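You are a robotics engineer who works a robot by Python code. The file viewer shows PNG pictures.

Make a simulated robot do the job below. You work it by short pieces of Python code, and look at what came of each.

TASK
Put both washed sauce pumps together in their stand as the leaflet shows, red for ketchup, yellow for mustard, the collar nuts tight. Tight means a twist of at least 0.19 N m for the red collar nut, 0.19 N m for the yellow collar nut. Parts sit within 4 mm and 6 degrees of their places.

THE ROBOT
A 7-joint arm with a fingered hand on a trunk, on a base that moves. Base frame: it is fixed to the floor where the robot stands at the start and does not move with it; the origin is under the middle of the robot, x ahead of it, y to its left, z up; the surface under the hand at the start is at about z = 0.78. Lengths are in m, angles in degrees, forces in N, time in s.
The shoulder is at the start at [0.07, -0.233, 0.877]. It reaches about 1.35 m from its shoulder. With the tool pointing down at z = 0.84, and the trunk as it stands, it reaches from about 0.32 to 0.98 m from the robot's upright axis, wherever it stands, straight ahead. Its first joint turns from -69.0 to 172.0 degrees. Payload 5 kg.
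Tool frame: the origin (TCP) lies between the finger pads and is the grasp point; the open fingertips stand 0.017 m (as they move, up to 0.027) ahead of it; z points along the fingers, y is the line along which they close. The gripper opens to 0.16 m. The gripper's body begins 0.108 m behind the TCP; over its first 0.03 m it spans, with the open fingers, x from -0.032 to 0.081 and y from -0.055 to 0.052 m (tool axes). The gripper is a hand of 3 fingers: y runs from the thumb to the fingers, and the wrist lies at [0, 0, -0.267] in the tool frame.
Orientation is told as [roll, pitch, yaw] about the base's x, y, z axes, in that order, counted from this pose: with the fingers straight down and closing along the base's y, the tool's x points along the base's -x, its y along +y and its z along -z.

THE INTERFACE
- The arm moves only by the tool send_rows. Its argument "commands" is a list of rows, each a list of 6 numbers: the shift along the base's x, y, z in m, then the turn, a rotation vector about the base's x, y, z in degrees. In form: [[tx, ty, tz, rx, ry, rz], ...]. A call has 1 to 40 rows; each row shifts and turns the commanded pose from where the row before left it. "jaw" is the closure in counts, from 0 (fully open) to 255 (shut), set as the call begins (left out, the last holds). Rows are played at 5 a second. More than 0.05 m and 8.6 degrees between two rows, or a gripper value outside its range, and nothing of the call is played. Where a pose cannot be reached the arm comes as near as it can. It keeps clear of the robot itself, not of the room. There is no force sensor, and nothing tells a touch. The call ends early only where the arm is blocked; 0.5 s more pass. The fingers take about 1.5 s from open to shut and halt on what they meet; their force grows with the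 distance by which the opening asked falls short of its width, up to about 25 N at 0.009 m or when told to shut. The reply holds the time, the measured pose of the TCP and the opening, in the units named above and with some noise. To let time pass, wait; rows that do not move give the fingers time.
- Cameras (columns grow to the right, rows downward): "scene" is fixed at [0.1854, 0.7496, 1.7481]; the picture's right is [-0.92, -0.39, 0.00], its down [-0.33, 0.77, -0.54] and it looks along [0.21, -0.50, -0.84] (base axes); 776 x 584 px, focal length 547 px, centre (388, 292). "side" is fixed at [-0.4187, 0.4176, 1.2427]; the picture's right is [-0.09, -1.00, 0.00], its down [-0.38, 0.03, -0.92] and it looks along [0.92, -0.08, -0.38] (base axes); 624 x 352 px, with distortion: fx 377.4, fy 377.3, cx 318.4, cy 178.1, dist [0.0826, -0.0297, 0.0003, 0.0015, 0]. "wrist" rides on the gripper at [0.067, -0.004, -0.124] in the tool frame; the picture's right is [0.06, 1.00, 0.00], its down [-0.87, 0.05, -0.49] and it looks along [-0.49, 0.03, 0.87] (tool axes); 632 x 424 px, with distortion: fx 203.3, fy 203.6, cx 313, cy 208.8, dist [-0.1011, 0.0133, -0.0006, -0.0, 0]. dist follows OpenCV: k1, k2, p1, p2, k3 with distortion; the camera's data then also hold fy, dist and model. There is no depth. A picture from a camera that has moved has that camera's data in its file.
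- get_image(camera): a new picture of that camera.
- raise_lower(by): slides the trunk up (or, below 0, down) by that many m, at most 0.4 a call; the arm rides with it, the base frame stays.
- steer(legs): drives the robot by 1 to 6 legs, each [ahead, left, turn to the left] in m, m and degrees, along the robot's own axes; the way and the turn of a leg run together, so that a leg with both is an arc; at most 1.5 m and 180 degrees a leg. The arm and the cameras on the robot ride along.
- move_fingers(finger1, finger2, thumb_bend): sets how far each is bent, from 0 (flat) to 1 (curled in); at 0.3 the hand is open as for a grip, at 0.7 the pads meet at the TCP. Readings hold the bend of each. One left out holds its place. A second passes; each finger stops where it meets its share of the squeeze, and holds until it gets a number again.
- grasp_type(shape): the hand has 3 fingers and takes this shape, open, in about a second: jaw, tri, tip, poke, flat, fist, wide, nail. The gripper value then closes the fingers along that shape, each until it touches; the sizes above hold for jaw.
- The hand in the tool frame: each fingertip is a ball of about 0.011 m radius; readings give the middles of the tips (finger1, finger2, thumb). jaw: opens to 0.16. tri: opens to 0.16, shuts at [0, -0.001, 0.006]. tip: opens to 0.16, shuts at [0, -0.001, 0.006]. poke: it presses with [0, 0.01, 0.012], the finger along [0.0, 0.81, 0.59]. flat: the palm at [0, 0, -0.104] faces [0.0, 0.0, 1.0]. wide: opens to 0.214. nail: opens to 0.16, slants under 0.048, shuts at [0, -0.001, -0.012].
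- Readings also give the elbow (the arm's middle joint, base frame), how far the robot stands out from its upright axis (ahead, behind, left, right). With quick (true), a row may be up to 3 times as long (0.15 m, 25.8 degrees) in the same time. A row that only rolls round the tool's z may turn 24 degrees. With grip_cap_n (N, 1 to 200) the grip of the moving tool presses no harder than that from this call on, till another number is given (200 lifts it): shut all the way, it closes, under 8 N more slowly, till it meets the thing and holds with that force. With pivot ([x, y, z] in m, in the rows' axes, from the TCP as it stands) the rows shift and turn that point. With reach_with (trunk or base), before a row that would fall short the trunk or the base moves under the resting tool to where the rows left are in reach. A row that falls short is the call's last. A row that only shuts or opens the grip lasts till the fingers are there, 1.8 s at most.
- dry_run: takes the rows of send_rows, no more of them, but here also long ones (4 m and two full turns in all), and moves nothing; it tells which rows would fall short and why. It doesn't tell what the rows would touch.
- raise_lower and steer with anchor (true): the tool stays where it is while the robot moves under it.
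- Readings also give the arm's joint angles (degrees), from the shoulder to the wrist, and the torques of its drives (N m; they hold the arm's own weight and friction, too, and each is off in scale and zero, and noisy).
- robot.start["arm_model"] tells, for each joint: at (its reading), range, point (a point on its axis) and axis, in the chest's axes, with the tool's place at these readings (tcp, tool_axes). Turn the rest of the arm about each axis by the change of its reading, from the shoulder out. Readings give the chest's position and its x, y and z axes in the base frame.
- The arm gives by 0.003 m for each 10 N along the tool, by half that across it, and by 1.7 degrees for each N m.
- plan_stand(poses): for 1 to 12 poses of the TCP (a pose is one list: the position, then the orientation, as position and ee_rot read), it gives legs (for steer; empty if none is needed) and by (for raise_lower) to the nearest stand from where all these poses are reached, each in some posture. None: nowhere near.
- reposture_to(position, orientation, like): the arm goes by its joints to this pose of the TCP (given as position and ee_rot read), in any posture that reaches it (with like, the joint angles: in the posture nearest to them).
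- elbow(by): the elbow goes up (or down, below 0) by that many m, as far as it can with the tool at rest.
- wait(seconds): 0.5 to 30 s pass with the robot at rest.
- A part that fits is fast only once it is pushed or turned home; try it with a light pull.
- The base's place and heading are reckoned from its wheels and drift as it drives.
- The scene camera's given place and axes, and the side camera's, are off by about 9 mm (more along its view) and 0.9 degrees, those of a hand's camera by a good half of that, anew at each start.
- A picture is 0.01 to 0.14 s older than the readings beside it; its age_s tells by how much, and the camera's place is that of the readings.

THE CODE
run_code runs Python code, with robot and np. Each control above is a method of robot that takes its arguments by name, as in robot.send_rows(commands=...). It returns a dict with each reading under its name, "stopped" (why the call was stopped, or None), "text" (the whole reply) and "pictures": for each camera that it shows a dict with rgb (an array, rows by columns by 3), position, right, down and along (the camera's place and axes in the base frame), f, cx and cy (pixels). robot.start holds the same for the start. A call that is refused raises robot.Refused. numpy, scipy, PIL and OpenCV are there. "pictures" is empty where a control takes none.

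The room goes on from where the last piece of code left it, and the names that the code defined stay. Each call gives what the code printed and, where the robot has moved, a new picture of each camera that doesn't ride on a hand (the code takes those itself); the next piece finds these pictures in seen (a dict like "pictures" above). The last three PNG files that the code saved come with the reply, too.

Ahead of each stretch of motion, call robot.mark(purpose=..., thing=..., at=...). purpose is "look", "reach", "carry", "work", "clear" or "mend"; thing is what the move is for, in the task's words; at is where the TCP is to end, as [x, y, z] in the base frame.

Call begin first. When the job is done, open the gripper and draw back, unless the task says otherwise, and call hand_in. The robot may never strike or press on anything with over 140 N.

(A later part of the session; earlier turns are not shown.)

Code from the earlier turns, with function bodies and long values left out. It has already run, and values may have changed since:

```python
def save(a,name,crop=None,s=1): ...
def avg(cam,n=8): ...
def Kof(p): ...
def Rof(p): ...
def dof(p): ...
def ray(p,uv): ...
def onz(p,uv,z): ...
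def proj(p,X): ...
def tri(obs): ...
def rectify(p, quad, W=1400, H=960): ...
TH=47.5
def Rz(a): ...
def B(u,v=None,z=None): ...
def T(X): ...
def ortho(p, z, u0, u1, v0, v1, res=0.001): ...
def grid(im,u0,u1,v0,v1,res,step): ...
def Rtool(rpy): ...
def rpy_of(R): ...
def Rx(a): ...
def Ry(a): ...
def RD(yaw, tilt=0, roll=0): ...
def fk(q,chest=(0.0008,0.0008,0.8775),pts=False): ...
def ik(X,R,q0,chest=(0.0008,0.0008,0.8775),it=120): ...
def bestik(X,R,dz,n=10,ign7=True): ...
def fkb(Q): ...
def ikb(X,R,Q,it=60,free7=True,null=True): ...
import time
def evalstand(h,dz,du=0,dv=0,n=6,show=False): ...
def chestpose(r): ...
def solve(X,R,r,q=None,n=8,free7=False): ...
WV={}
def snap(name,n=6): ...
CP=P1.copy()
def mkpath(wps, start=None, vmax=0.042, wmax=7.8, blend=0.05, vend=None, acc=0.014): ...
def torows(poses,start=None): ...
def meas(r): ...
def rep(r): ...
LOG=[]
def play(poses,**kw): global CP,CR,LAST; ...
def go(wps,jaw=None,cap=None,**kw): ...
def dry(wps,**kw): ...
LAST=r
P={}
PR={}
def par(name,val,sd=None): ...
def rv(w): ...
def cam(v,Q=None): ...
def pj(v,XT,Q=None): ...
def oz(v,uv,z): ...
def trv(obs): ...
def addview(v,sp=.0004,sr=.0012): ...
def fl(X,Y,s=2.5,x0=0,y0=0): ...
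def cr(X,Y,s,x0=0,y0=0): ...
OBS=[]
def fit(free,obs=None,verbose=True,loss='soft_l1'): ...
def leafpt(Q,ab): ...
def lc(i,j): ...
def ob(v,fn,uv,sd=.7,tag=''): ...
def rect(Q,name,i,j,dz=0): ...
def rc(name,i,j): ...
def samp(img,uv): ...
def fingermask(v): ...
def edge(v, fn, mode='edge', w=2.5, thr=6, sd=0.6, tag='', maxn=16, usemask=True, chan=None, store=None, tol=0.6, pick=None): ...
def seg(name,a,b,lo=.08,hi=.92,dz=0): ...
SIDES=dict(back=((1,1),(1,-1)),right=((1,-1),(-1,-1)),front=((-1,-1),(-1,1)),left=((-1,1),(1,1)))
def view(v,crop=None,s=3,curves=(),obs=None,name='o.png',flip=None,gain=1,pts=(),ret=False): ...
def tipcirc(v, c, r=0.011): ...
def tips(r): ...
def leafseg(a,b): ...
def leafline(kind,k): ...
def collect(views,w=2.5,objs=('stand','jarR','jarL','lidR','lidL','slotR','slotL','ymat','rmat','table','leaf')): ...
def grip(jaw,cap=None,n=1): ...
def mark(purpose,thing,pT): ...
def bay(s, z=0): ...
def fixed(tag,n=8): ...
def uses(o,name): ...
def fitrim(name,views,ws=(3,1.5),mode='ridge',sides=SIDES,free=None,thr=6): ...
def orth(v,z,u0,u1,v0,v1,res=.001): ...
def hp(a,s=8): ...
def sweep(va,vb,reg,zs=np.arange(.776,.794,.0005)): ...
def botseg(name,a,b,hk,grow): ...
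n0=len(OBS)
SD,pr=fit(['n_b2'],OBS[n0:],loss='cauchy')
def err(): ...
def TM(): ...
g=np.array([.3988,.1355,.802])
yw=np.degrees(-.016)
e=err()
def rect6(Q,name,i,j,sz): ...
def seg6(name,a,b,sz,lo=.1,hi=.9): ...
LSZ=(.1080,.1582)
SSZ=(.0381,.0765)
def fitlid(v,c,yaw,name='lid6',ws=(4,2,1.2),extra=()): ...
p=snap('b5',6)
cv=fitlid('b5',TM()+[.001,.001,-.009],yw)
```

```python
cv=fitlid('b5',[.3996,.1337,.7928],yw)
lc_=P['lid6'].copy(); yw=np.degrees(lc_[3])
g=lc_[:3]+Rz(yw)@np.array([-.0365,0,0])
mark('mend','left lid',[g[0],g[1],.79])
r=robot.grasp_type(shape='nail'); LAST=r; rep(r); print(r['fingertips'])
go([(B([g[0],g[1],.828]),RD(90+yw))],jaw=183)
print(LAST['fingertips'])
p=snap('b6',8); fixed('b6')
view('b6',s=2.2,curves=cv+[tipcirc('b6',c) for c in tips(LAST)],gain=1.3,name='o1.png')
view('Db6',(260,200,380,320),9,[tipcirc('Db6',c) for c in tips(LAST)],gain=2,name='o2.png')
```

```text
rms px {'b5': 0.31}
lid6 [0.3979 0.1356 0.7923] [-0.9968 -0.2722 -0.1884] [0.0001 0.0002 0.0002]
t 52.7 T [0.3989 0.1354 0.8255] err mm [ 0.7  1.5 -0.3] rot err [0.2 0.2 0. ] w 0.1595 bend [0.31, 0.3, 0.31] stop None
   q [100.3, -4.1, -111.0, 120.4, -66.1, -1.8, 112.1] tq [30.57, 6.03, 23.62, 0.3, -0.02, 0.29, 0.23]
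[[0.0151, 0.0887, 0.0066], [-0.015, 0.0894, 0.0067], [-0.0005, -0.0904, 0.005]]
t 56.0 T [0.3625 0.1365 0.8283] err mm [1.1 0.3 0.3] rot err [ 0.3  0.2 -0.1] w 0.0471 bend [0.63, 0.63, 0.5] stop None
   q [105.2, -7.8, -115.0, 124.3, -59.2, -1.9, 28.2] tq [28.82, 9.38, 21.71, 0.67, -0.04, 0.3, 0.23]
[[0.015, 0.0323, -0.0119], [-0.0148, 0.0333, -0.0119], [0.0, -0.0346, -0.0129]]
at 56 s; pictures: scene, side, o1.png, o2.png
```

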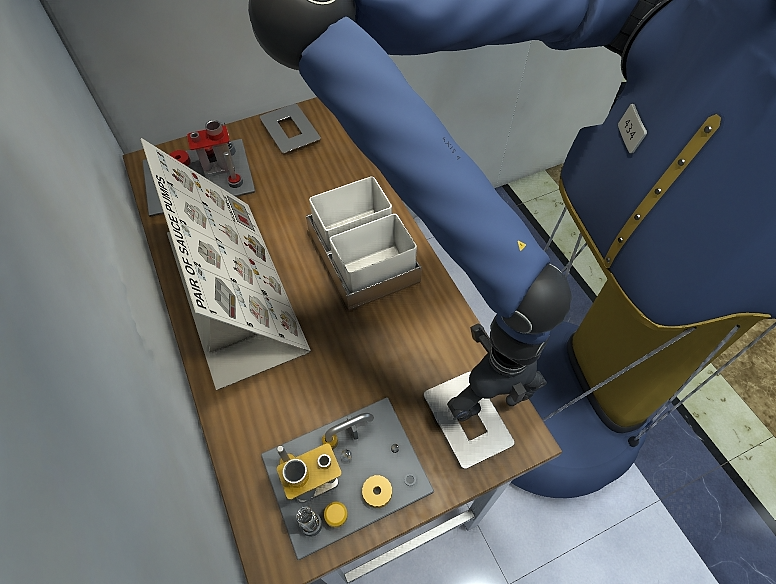

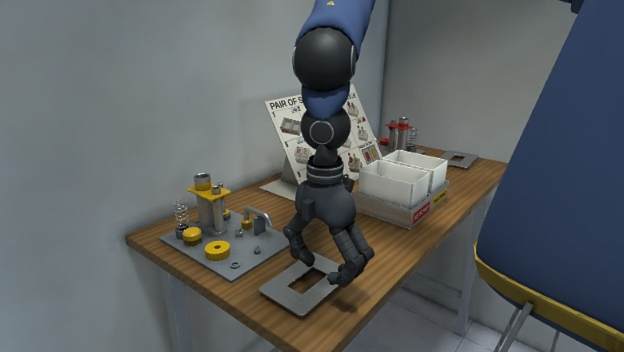

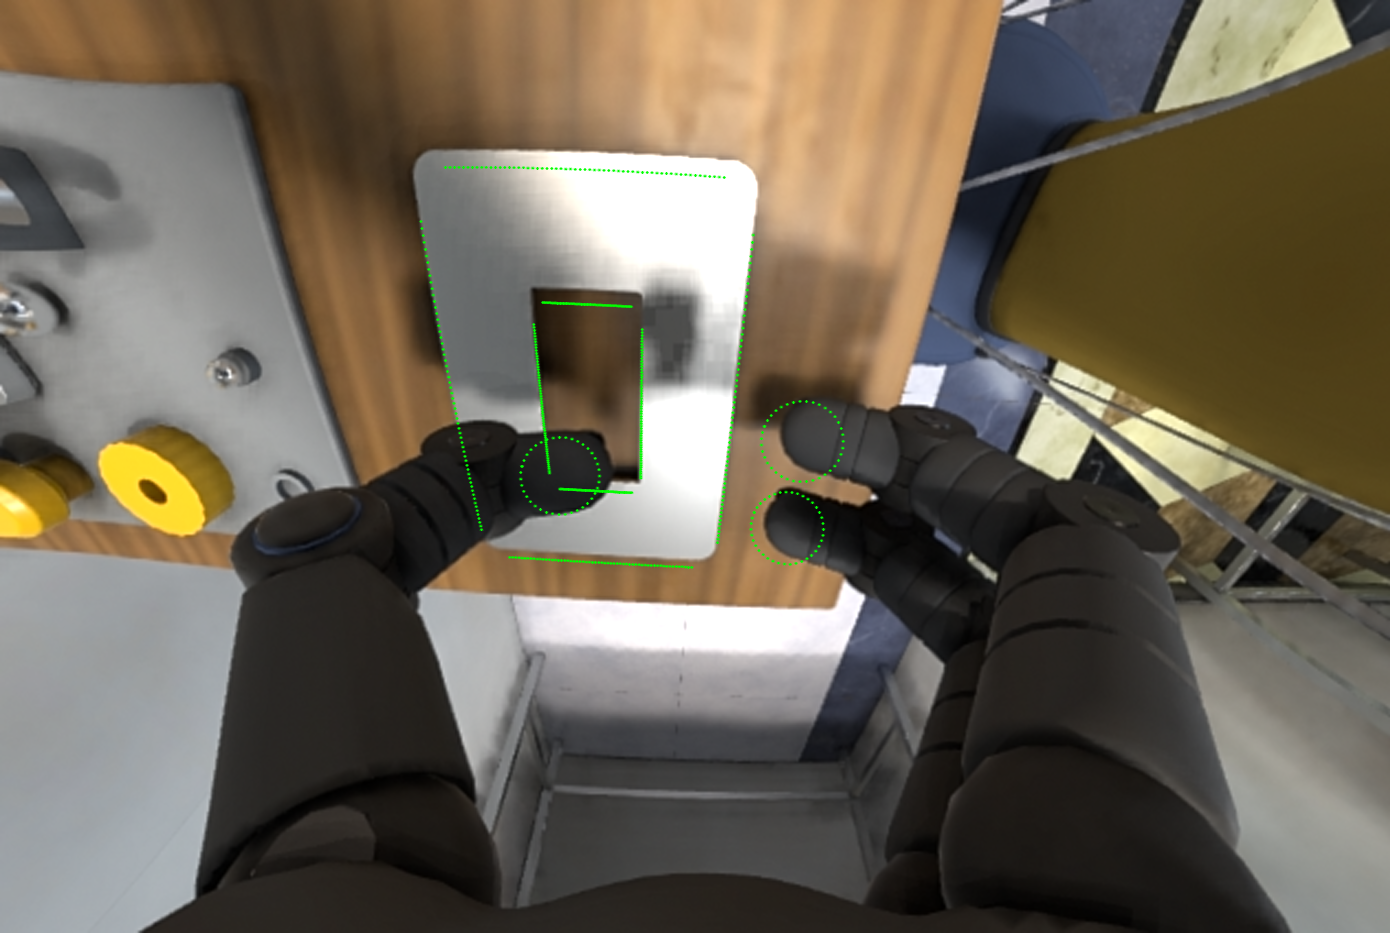

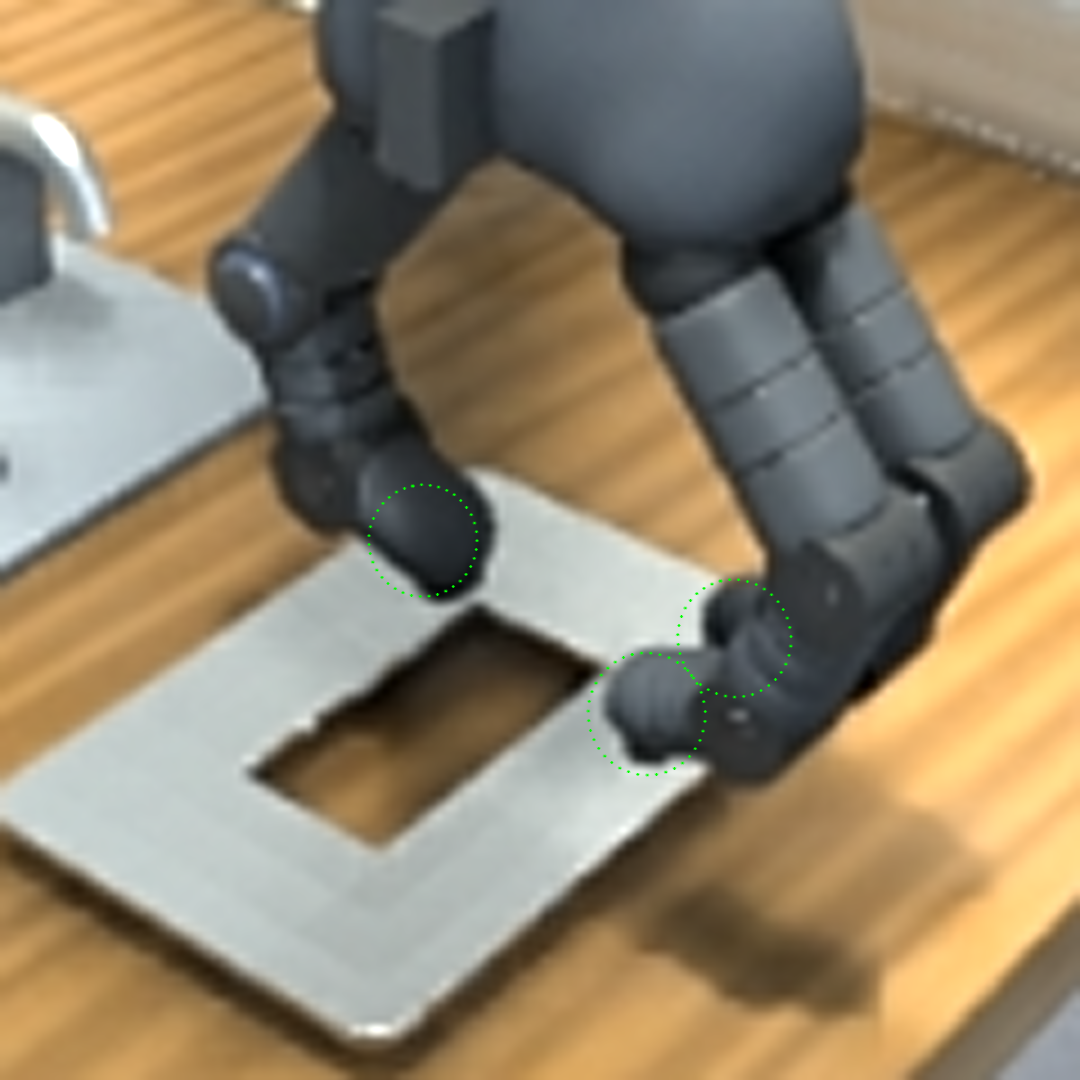

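```python
import copy
Pbak=copy.deepcopy(P)
cv=fitlid('b6',[.399,.130,.7928],yw,name='lid6')
print([ (o[2]['robot x, y, heading'],o[2]['chest position']) for o in LOG[-12:]])
for k in ('lidH','slotH','lid6','jarH','n_a0'): P.pop(k,None)
for v in ('a8','a9','b0','b1','b2','b3','b5','b6'): addview(v,.001,.002)
for v in ('a1','a2','a3','a4','a6'): PR['n_'+v]=(np.zeros(6),np.array([.001]*3+[.002]*3))
for v in ('b2','b3','b5'): P['n_'+v][:3]=B([.001,-.004,0])
P['n_b6'][:3]=B([0,.0013,0])
OBS[:]=[o for o in OBS if not (o[0]=='a6' and o[5]=='e' and uses(o,'stand'))]
CAL=list(OBS)
for w in (2.5,1.5):
    OBS[:]=CAL
    collect(['a8'],w,('leaf','jarL','jarY')); collect(['a9'],w,('leaf','lidL','slotL','ymat')); collect(['b0','b1'],w,('leaf','lidL','slotL','ymat'))
    collect(['b2','b3','b5','b6'],w,('leaf','lidL','slotL','ymat'))
    t=time.time(); SD,pr=fit([k for k in P if k not in ('jarK',)],loss='cauchy'); print(time.time()-t)
for k in P: print(k,(np.r_[T(P[k][:3]),T(P[k][3:])] if k.startswith('n_') else P[k]),SD.get(k))
```

```text
rms px {'b6': 0.18}
lid6 [0.3981 0.1307 0.7919] [-1.0505 -1.0473  0.0586] [0.0001 0.0001 0.0002]
[([-0.0768, -0.0286, 36.2], [-0.0694, -0.0303, 1.2757]), ([-0.0768, -0.0285, 36.2], [-0.069, -0.0292, 1.2748]), ([-0.0768, -0.0285, 36.2], [-0.0704, -0.0276, 1.277]), ([-0.0768, -0.0285, 36.2], [-0.0706, -0.0279, 1.2769]), ([-0.0768, -0.0285, 36.2], [-0.069, -0.0291, 1.2751]), ([-0.0768, -0.0286, 36.2], [-0.0696, -0.0302, 1.2787]), ([-0.0768, -0.0285, 36.2], [-0.0696, -0.0299, 1.2785]), ([-0.0768, -0.0286, 36.2], [-0.0703, -0.0266, 1.2763]), ([-0.0768, -0.0286, 36.2], [-0.0705, -0.0256, 1.2757]), ([-0.0768, -0.0285, 36.2], [-0.0706, -0.0257, 1.2757]), ([-0.0768, -0.0286, 36.2], [-0.0706, -0.0258, 1.2752]), ([-0.0768, -0.0286, 36.2], [-0.0713, -0.0255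, 1.2798])]
a8 {'leaf': 174, 'jarL': 127, 'jarY': 327}
a9 {'leaf': 0, 'lidL': 123, 'slotL': 25, 'ymat': 46}
b0 {'leaf': 337, 'lidL': 128, 'slotL': 30, 'ymat': 31}
b1 {'leaf': 0, 'lidL': 100, 'slotL': 31, 'ymat': 22}
b2 {'leaf': 322, 'lidL': 385, 'slotL': 65, 'ymat': 149}
b3 {'leaf': 91, 'lidL': 485, 'slotL': 96, 'ymat': 137}
b5 {'leaf': 215, 'lidL': 380, 'slotL': 82, 'ymat': 122}
b6 {'leaf': 0, 'lidL': 421, 'slotL': 107, 'ymat': 83}
rms px {'a1': 0.35, 'a2': 0.21, 'a3': 0.42, 'S': 0.41, 'D': 0.35, 'w0': 0.29, 'a6': 0.25, 'a4': 0.53, 'a8': 0.23, 'a9': 0.23, 'b0': 0.18, 'b1': 0.24, 'b2': 0.39, 'b3': 0.34, 'b5': 0.47, 'b6': 0.14}
172.27075839042664
a8 {'leaf': 180, 'jarL': 127, 'jarY': 329}
a9 {'leaf': 0, 'lidL': 124, 'slotL': 25, 'ymat': 42}
b0 {'leaf': 357, 'lidL': 128, 'slotL': 29, 'ymat': 32}
b1 {'leaf': 0, 'lidL': 133, 'slotL': 31, 'ymat': 27}
b2 {'leaf': 330, 'lidL': 388, 'slotL': 65, 'ymat': 161}
b3 {'leaf': 89, 'lidL': 484, 'slotL': 95, 'ymat': 141}
b5 {'leaf': 221, 'lidL': 381, 'slotL': 82, 'ymat': 132}
b6 {'leaf': 0, 'lidL': 420, 'slotL': 108, 'ymat': 86}
rms px {'a1': 0.35, 'a2': 0.2, 'a3': 0.42, 'S': 0.41, 'D': 0.35, 'w0': 0.29, 'a6': 0.25, 'a4': 0.53, 'a8': 0.22, 'a9': 0.13, 'b0': 0.18, 'b1': 0.24, 'b2': 0.24, 'b3': 0.3, 'b5': 0.33, 'b6': 0.14}
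71.25186443328857
he [ 0.0004 -0.0007  0.0021 -0.0061 -0.0068 -0.004 ] [0.0005 0.001  0.0014 0.0009 0.001  0.0012]
cS [ 0.0053 -0.0014 -0.0153 -0.0084  0.0095  0.0233] [0.0019 0.0018 0.0019 0.0014 0.0017 0.0013]
cD [-0.0006 -0.0018 -0.0002 -0.001   0.0011 -0.0104] [0.0016 0.0021 0.0018 0.0014 0.0016 0.0012]
n_a1 [-0.0002 -0.0001  0.0015  0.0001  0.0008 -0.0003] [0.0005 0.0005 0.0004 0.001  0.001  0.0008]
n_a2 [ 0.0007  0.0005 -0.0015  0.0011 -0.0007  0.0002] [0.0007 0.0007 0.0006 0.0012 0.0013 0.0011]
n_a3 [ 0.0004 -0.0002 -0.0006 -0.0006  0.0002  0.0009] [0.0006 0.0006 0.0005 0.001  0.001  0.0009]
n_w0 [ 0.0006 -0.     -0.     -0.0006  0.0004 -0.0003] [0.001  0.0011 0.0004 0.0013 0.0012 0.0012]
leaf [ 0.6084 -0.1227  0.7866 -0.0198 -0.0013  0.5224] [0.0006 0.0006 0.0018 0.0014 0.0009 0.0013]
leafsz [0.4204 0.3004] [0.0006 0.0005]
stand [ 0.4176 -0.2925  0.8365 -0.013   0.1609  0.2277] [0.0005 0.0005 0.0017 0.0019 0.0003 0.0004]
slotR [ 0.4209 -0.7441  0.7936  0.0562  0.0378  0.0764] [0.0009 0.0013 0.002  0.0082 0.0006 0.0008]
slotL [ 0.3997  0.1336  0.7934 -0.0156  0.0388  0.0768] [0.0006 0.0006 0.0018 0.0048 0.0003 0.0005]
ymat [ 0.6397  0.1239  0.7892 -0.011   0.2463  0.1871] [0.0007 0.0007 0.0018 0.0023 0.0006 0.0005]
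rmat [ 0.6819 -0.6872  0.7889 -0.143   0.247   0.188 ] [0.001  0.0012 0.0019 0.0043 0.001  0.0013]
table [ 0.5555 -0.2946  0.7802 -0.0149  0.5742  1.0993] [0.0007 0.0008 0.0019 0.0017 0.0011 0.0019]
jarR [ 0.4711 -0.5169  0.8909 -0.0014  0.0968  0.1476] [0.0006 0.0006 0.0017 0.0031 0.0003 0.0004]
jarL [ 0.4282 -0.0453  0.8913 -0.0173  0.1469  0.0964] [0.0005 0.0006 0.0017 0.0042 0.0003 0.0004]
lidR [ 0.4206 -0.7469  0.7919  0.0569  0.1086  0.1635] [0.0008 0.0013 0.002  0.0034 0.0005 0.0009]
lidL [ 0.3999  0.1337  0.7932 -0.018   0.1077  0.1582] [0.0006 0.0006 0.0018 0.0024 0.0003 0.0004]
lgrid [0.0091 0.1006 0.007  0.0873] [0.0003 0.0001 0.0002 0.0001]
n_a4 [-0.0007  0.001  -0.0016  0.0006 -0.0004 -0.0006] [0.0006 0.0006 0.0004 0.001  0.0011 0.0009]
n_a6 [ 0.0001 -0.0009  0.001  -0.0002  0.0007 -0.0004] [0.0006 0.0006 0.0005 0.0015 0.0013 0.0011]
jarY [ 0.4147 -0.3492  0.9009 -0.0176  0.1468  0.0965] [0.0006 0.0011 0.0018 0.0062 0.0004 0.0004]
jarK [ 0.4165 -0.2343  0.8988 -0.0046  0.1469  0.0964] None
n_a8 [ 0.0005  0.0002  0.0005 -0.0001  0.0002 -0.0003] [0.0008 0.0008 0.0006 0.0017 0.0014 0.0014]
n_a9 [-0.      0.0004 -0.0003  0.0006  0.0011  0.0001] [0.0008 0.0007 0.0006 0.0016 0.0015 0.0017]
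n_b0 [-0.0012 -0.0003  0.001  -0.0004  0.0002  0.0012] [0.0006 0.0006 0.0006 0.0015 0.0012 0.0012]
n_b1 [-0.0003 -0.0002  0.     -0.0007  0.0007  0.0004] [0.0009 0.0008 0.0008 0.0015 0.0016 0.0016]
n_b2 [-0.0003 -0.0007 -0.0015 -0.0008  0.0006  0.0003] [0.0005 0.0006 0.0005 0.0012 0.0011 0.0009]
n_b3 [ 0.0002 -0.0006  0.0007 -0.0001  0.0004  0.0015] [0.0005 0.0006 0.0004 0.0013 0.001  0.0012]
n_b5 [ 0.0003 -0.0004  0.0004 -0.0023 -0.     -0.0019] [0.0005 0.0006 0.0004 0.0014 0.001  0.0009]
n_b6 [ 0.0006  0.0012  0.0005  0.0015  0.0003 -0.0004] [0.0006 0.0006 0.0005 0.0016 0.0017 0.0013]
at 56 s; pictures: none, as the robot has not moved
```

```python
P['jarK'][:2]+=[.0013,0]
def toolpose(v):
    # tool pose (base frame) that goes with a wrist picture, incl. its fitted correction
    p=WV[v]; R=Rof(p); U_,_,Vt=np.linalg.svd(R); R=U_@Vt
    Rt=R.T@RC_T; X=np.array(p['position'])-Rt@PC_T
    if 'n_'+v in P: X=X+P['n_'+v][:3]; Rt=rv(P['n_'+v][3:])@Rt
    return X,Rt
# nominal mount from logged pairs
X,R=meas(LAST); p=WV['b6']; print((np.array(p['position'])-X)@R, Rof(p)@R)
RC_T=np.array([[0.0612,0.9981,0.0],[-0.8695,0.0533,-0.491],[-0.490,0.030,0.8712]]); RC_T=Rof(p)@R; U_,_,Vt=np.linalg.svd(RC_T); RC_T=U_@Vt; PC_T=(np.array(p['position'])-X)@R
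def onplane_tool(v,uv,ax,val,vw=None):
    X,R=toolpose(vw or v); c=cam(v); o=(c['position']-X)@R; d=ray(c,uv)[0]@R
    return o+d*(val-o[ax])/d[ax]
print('thumb knuckle',onplane_tool('b6',cr(478,441,2.2),0,.011),onplane_tool('Db6',cr(325,485,9,260,200),0,-.011,'b6'))
print('thumb mid',onplane_tool('b6',cr(305,525,2.2),0,.014),onplane_tool('Db6',cr(248,290,9,260,200),0,-.014,'b6'))
print('thumb tip',onplane_tool('b6',cr(575,475,2.2),0,0),onplane_tool('Db6',cr(443,545,9,260,200),0,0,'b6'))
print('f knuckle',onplane_tool('b6',cr(932,420,2.2),0,.026),onplane_tool('Db6',cr(738,716,9,260,200),0,-.026,'b6'))
print('f mid',onplane_tool('b6',cr(1110,510,2.2),0,.028),onplane_tool('Db6',cr(832,594,9,260,200),0,-.028,'b6'))
print('f tip',onplane_tool('b6',cr(815,436,2.2),0,.015),onplane_tool('b6',cr(795,527,2.2),0,-.015),onplane_tool('Db6',cr(650,697,9,260,200),0,-.015,'b6'))
print('f nail',onplane_tool('Db6',cr(638,755,9,260,200),0,-.019,'b6'))
view('b6',(170,160,470,280),5,gain=3,name='o1.png'); view('Sb6',(435,345,555,440),9,gain=2,name='o2.png')
```

```text
[ 0.0679 -0.0026 -0.1232] [[ 0.0622  0.9981 -0.0004]
 [-0.87    0.0541 -0.49  ]
 [-0.489   0.0309  0.8717]]
thumb knuckle [ 0.011  -0.0553 -0.0186] [-0.011  -0.0523 -0.0232]
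thumb mid [ 0.014  -0.0715 -0.0605] [-0.014  -0.0699 -0.0632]
thumb tip [ 0.     -0.0308 -0.0151] [-0.     -0.0301 -0.0127]
f knuckle [ 0.026   0.0608 -0.0212] [-0.026   0.0612 -0.0299]
f mid [ 0.028   0.0762 -0.0614] [-0.028   0.0811 -0.0658]
f tip [ 0.015   0.035  -0.0119] [-0.015   0.0345 -0.0138] [-0.015   0.0337 -0.0146]
f nail [-0.019   0.0341 -0.004 ]
at 56 s; pictures: o1.png, o2.png
```

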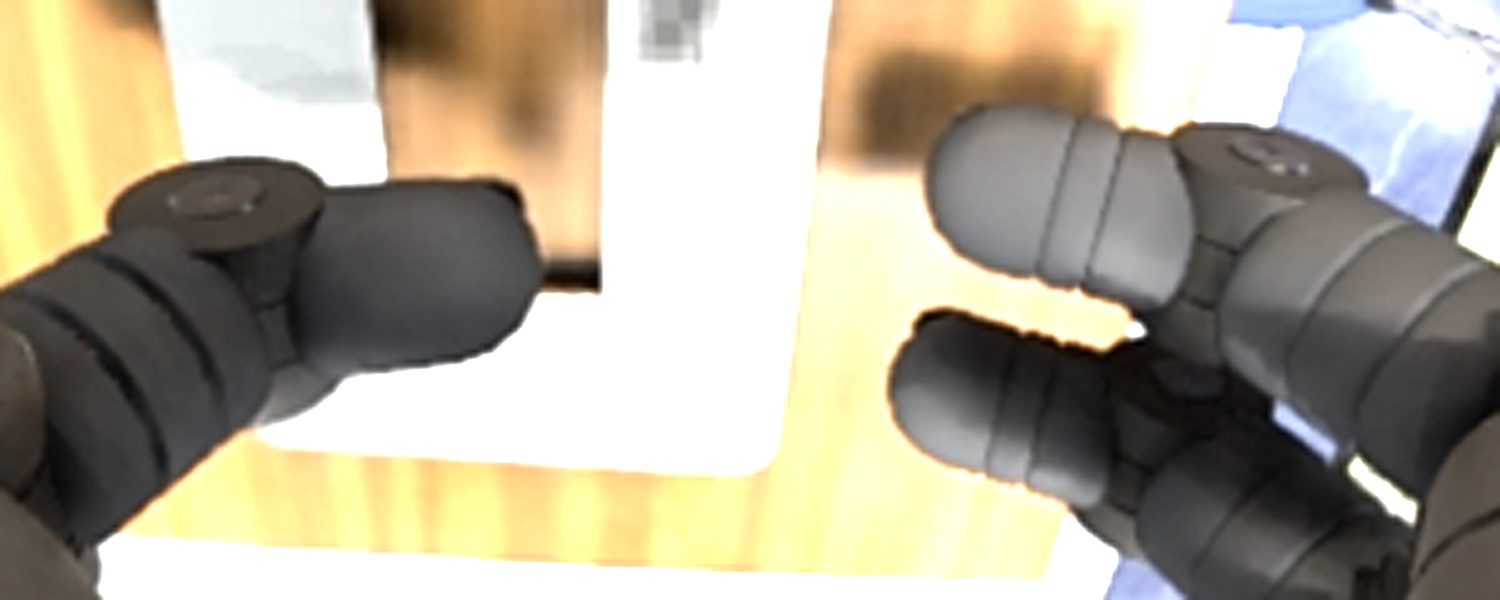

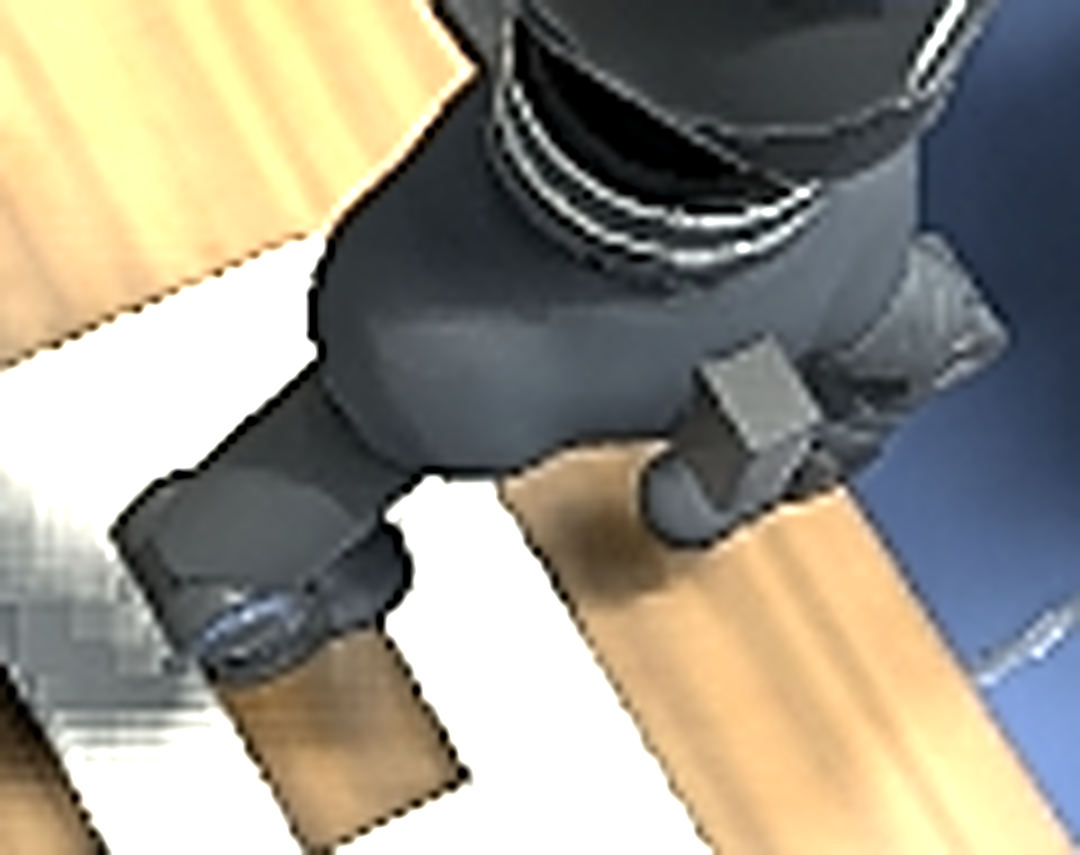

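```python
PC_T=np.array([.0668,-.0038,-.124])
def here(v): return T(toolpose(v)[0])
def hyaw(v): R=toolpose(v)[1]; return rpy_of(R)[2]-TH
for v in ('a2','a3','a4','a6','b2','b3','b6'): pass
cv=fitlid('b6',[.3997,.1336,.793],yw); lc_=P['lid6'].copy(); yw=np.degrees(lc_[3])
g=lc_[:3]+Rz(yw)@np.array([-.0365+.002,0,0]); g[2]=.785
print(here('b6'),hyaw('b6'),g)
c=T(CP)+g-here('b6'); c[2]=.7852
go([(B(c+[0,0,.02]),RD(90+yw),.015),(B(c),None,.006)],blend=0)
p=snap('b7',6); fixed('b7'); print(here('b7'),LAST['fingertips'])
view('b7',(170,70,470,300),4,gain=1.6,name='o1.png'); view('Db7',(260,220,380,330),9,gain=2,name='o2.png')
```

```text
rms px {'b6': 0.18}
lid6 [0.3996 0.1336 0.7926] [-1.0761 -0.9263  0.1815] [0.0001 0.0001 0.0002]
[0.3619 0.1366 0.8279] 88.87512046965745 [0.3652 0.1342 0.785 ]
t 57.6 T [0.3657 0.1329 0.7852] err mm [ 1.  -0.9  0. ] rot err [ 0.2  0.3 -0.1] w 0.0439 bend [0.63, 0.63, 0.5] stop None
   q [102.3, -8.5, -118.6, 122.2, -57.7, -4.9, 26.3] tq [29.64, 7.45, 21.23, 1.34, -0.18, 0.3, 0.25]
[0.3659 0.1332 0.7859] [[0.015, 0.0323, -0.0119], [-0.0148, 0.0333, -0.0119], [0.0005, -0.0343, -0.0131]]
at 58 s; pictures: scene, side, o1.png, o2.png
```

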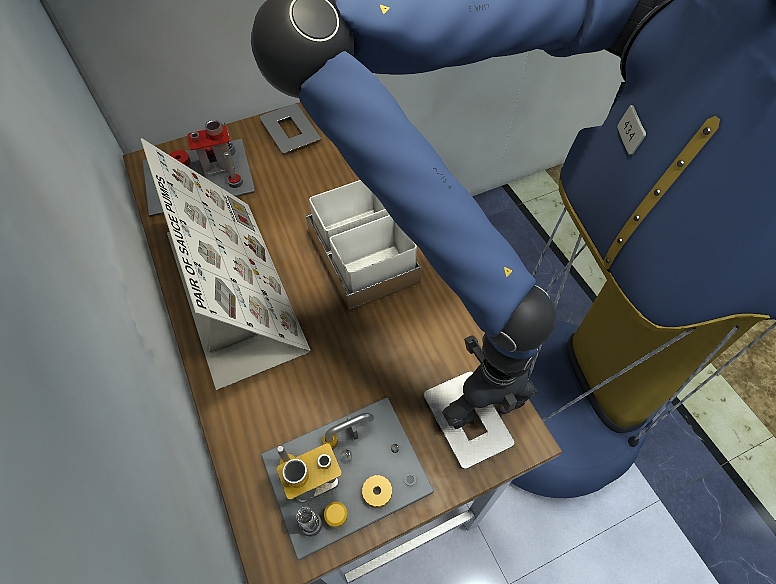

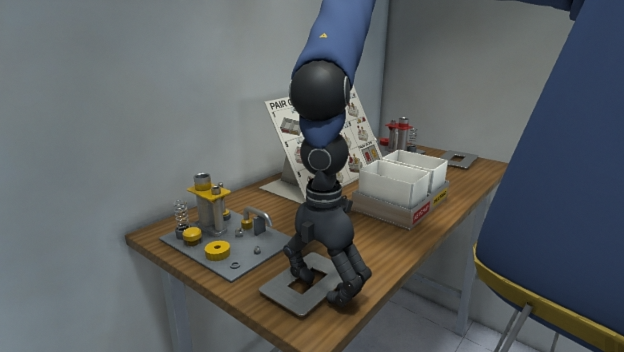

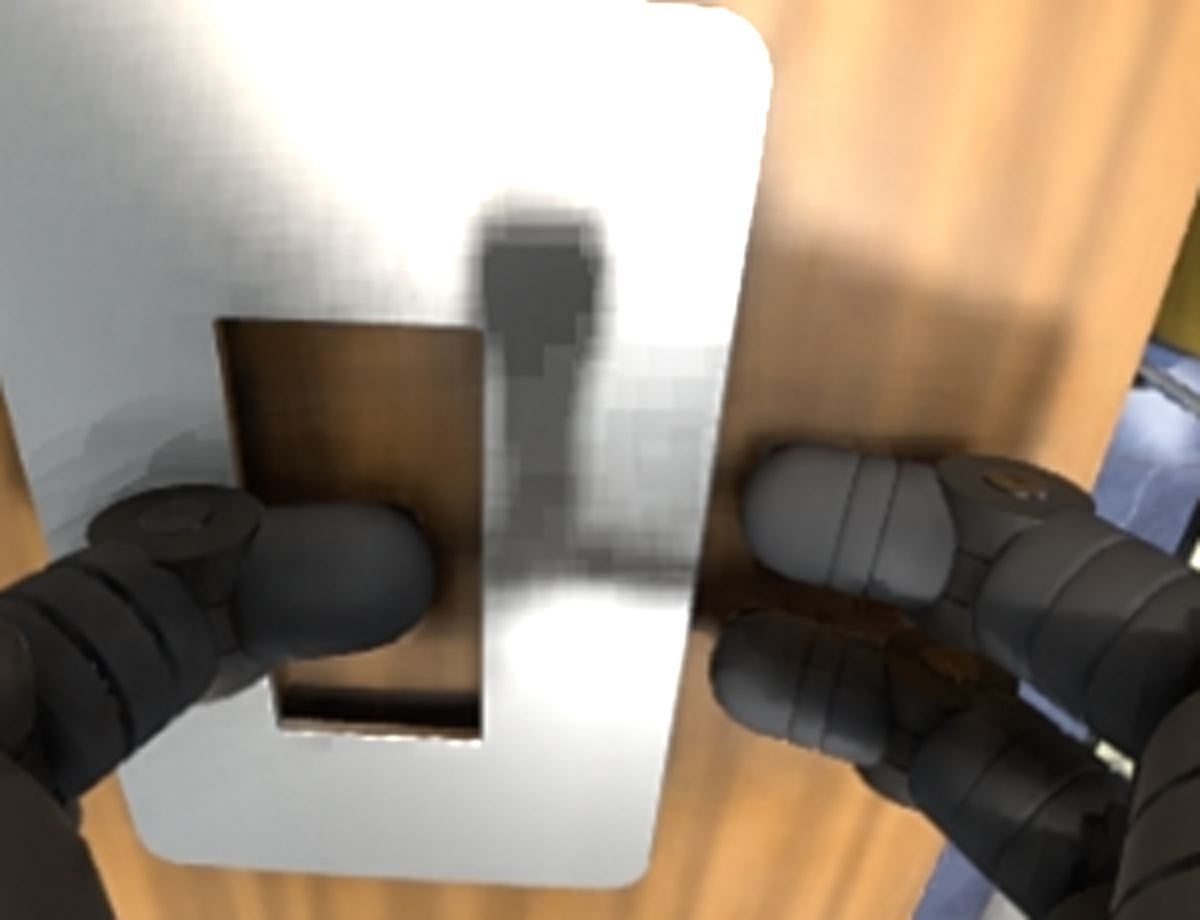

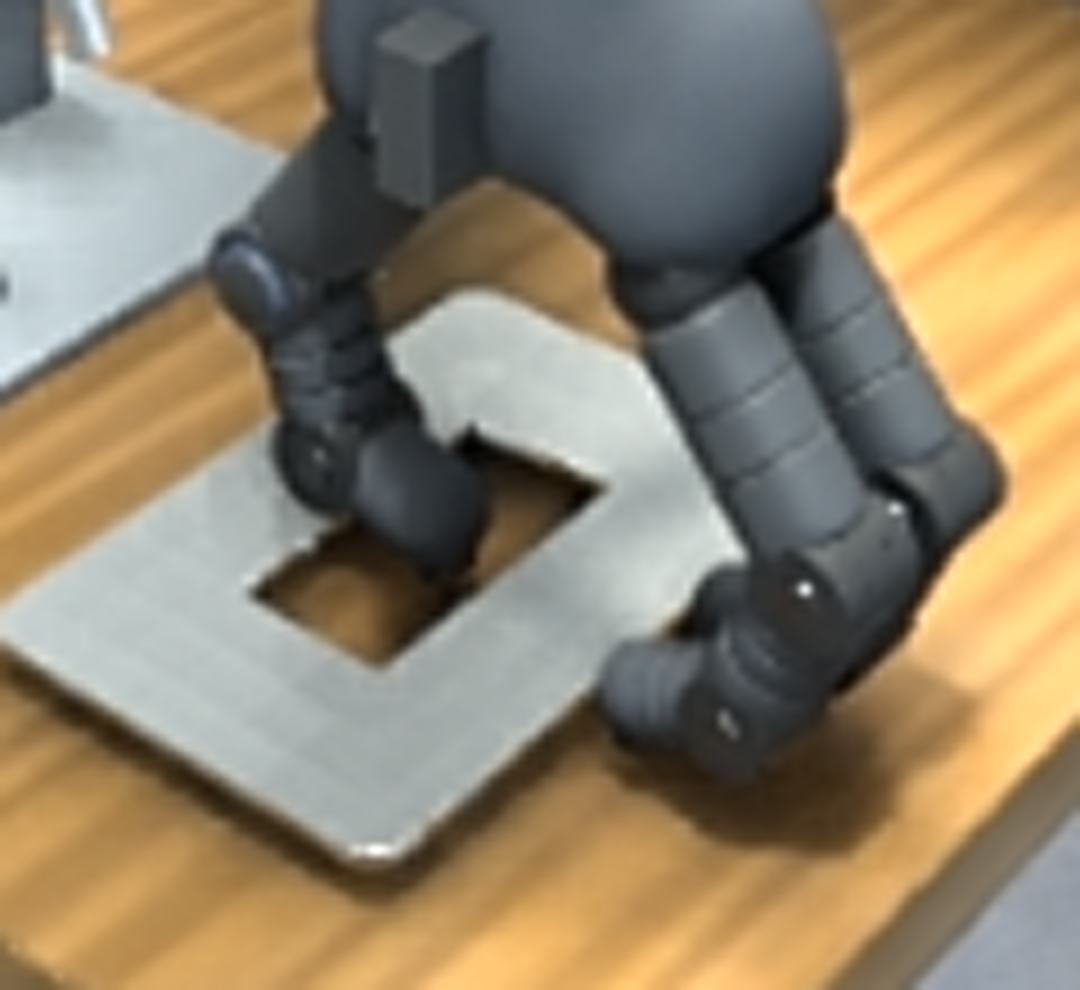

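```python
go([(B(T(CP)+[.0008,0,-.0025]),None,.003)])
r=grip(255,12)
p=snap('b8',6); fixed('b8'); print(here('b8'))
cv=fitlid('b8',[.3997,.1336,.793],yw); print('rel',P['lid6'][:3]-here('b8'))
view('b8',(170,70,470,300),4,gain=1.6,name='o1.png'); view('Db8',(260,220,380,330),9,gain=2,name='o2.png')
```

```text
t 58.1 T [0.366  0.1336 0.7842] err mm [ 0.4 -0.2  1.5] rot err [ 0.2 -0.1 -0.1] w 0.0438 bend [0.63, 0.63, 0.5] stop None
   q [102.2, -8.6, -118.7, 122.2, -57.7, -5.4, 26.5] tq [27.77, 6.13, 17.9, 1.7, -0.06, 0.52, 0.28]
t 59.2 T [0.3664 0.1336 0.7844] err mm [ 0.9 -0.2  1.7] rot err [ 0.1 -0.3 -0.1] w 0.0345 bend [0.65, 0.65, 0.54] stop None
   q [102.3, -8.7, -118.7, 122.3, -57.8, -5.6, 26.6] tq [27.46, 5.87, 18.39, 1.86, 0.19, 0.41, 0.22]
   tips [[0.0153, 0.0287, -0.0127], [-0.0145, 0.0294, -0.0116], [0.0002, -0.0265, -0.0133]]
[0.3661 0.1323 0.784 ]
rms px {'b8': 0.22}
lid6 [0.3991 0.132  0.7924] [-1.0186 -1.0544  0.0448] [0.0001 0.0001 0.0001]
rel [ 0.033  -0.0003  0.0084]
at 59 s; pictures: scene, side, o1.png, o2.png
```

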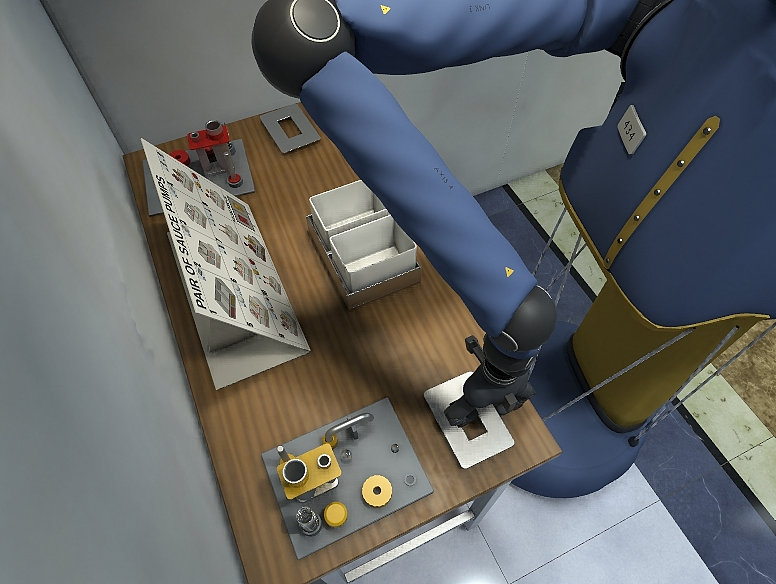

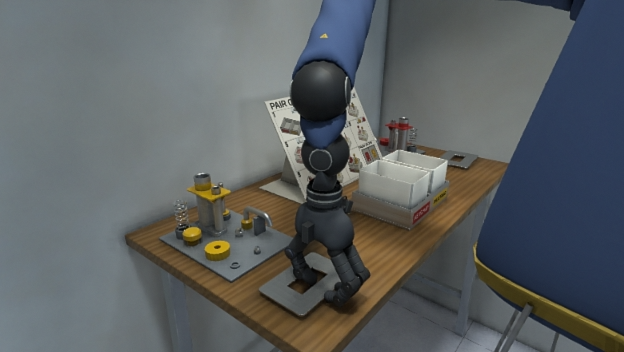

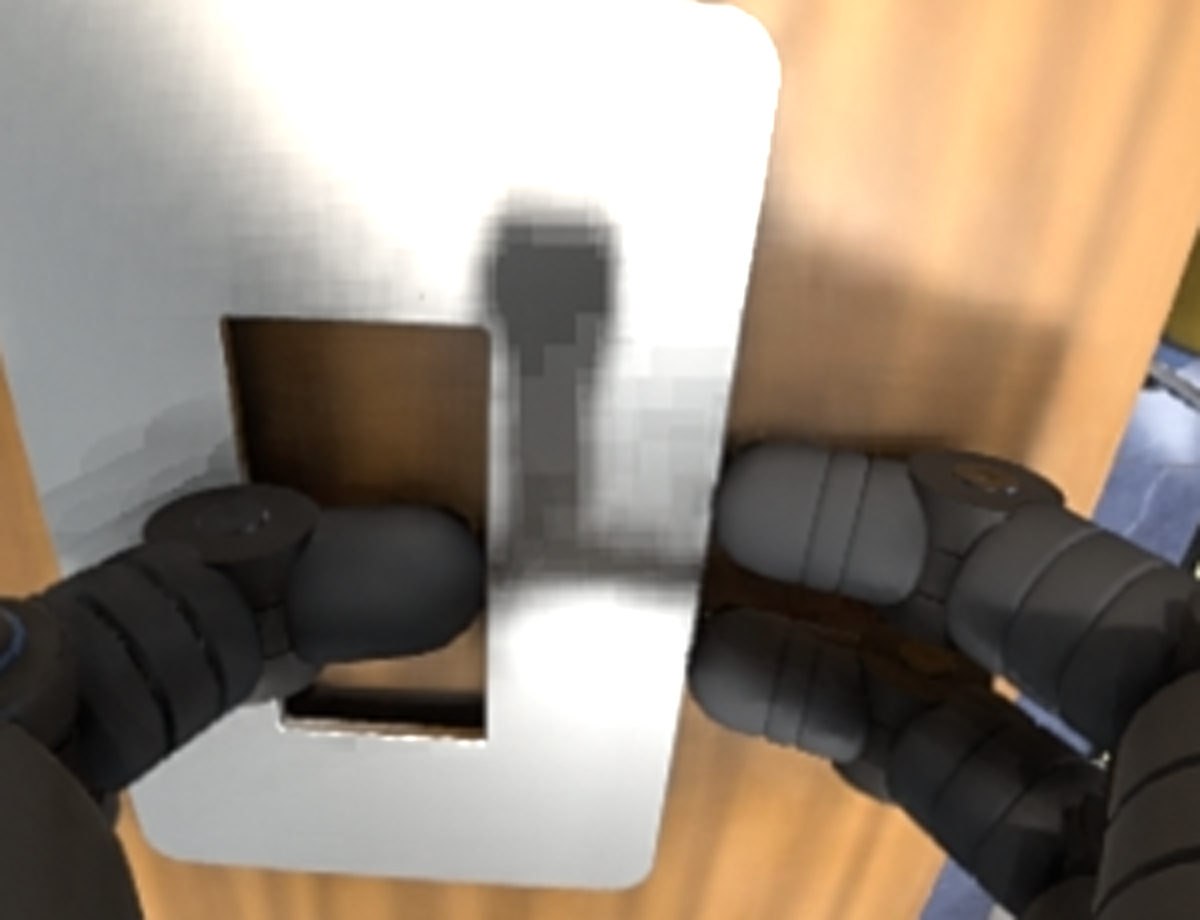

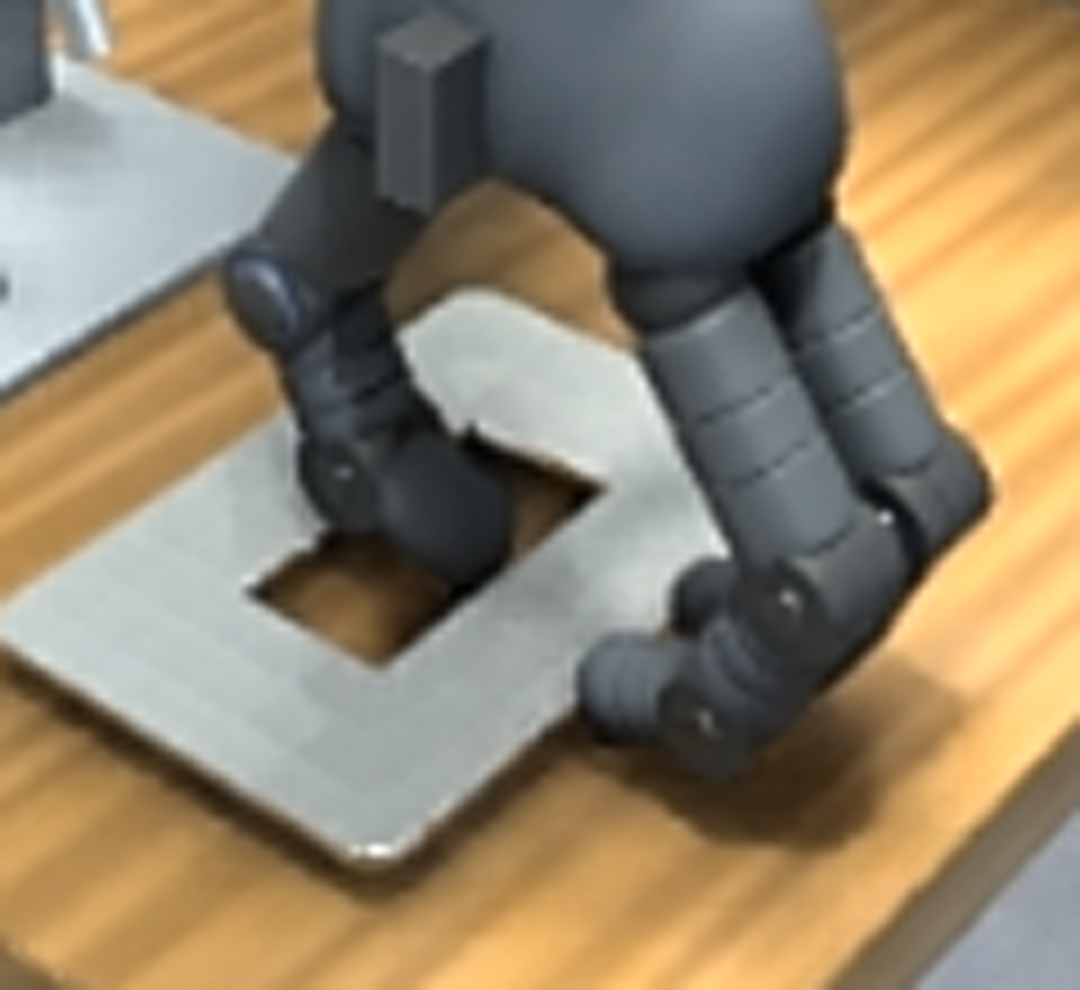

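```python
mark('carry','left lid',bay(1,.895)+[0,.033,0])
go([(B(T(CP)+[0,0,.026]),None,.006)])
p=snap('b9',6); fixed('b9'); print(here('b9'),LAST['fingertips'])
view('b9',(130,30,470,300),3.5,gain=1.3,name='o1.png'); view('Db9',(250,210,380,330),8,gain=2,name='o2.png')
```

```text
t 60.7 T [0.366  0.1353 0.8091] err mm [0.5 1.5 0.4] rot err [ 0.2  0.2 -0.1] w 0.0126 bend [0.72, 0.72, 0.58] stop None
   q [104.0, -7.9, -116.5, 123.3, -58.6, -3.2, 27.2] tq [28.89, 7.4, 21.17, 0.44, -0.03, 0.38, 0.23]
[0.3653 0.1344 0.8101] [[0.0154, 0.0147, -0.0121], [-0.0149, 0.0147, -0.0119], [-0.0003, -0.0194, -0.0129]]
at 61 s; pictures: scene, side, o1.png, o2.png
```

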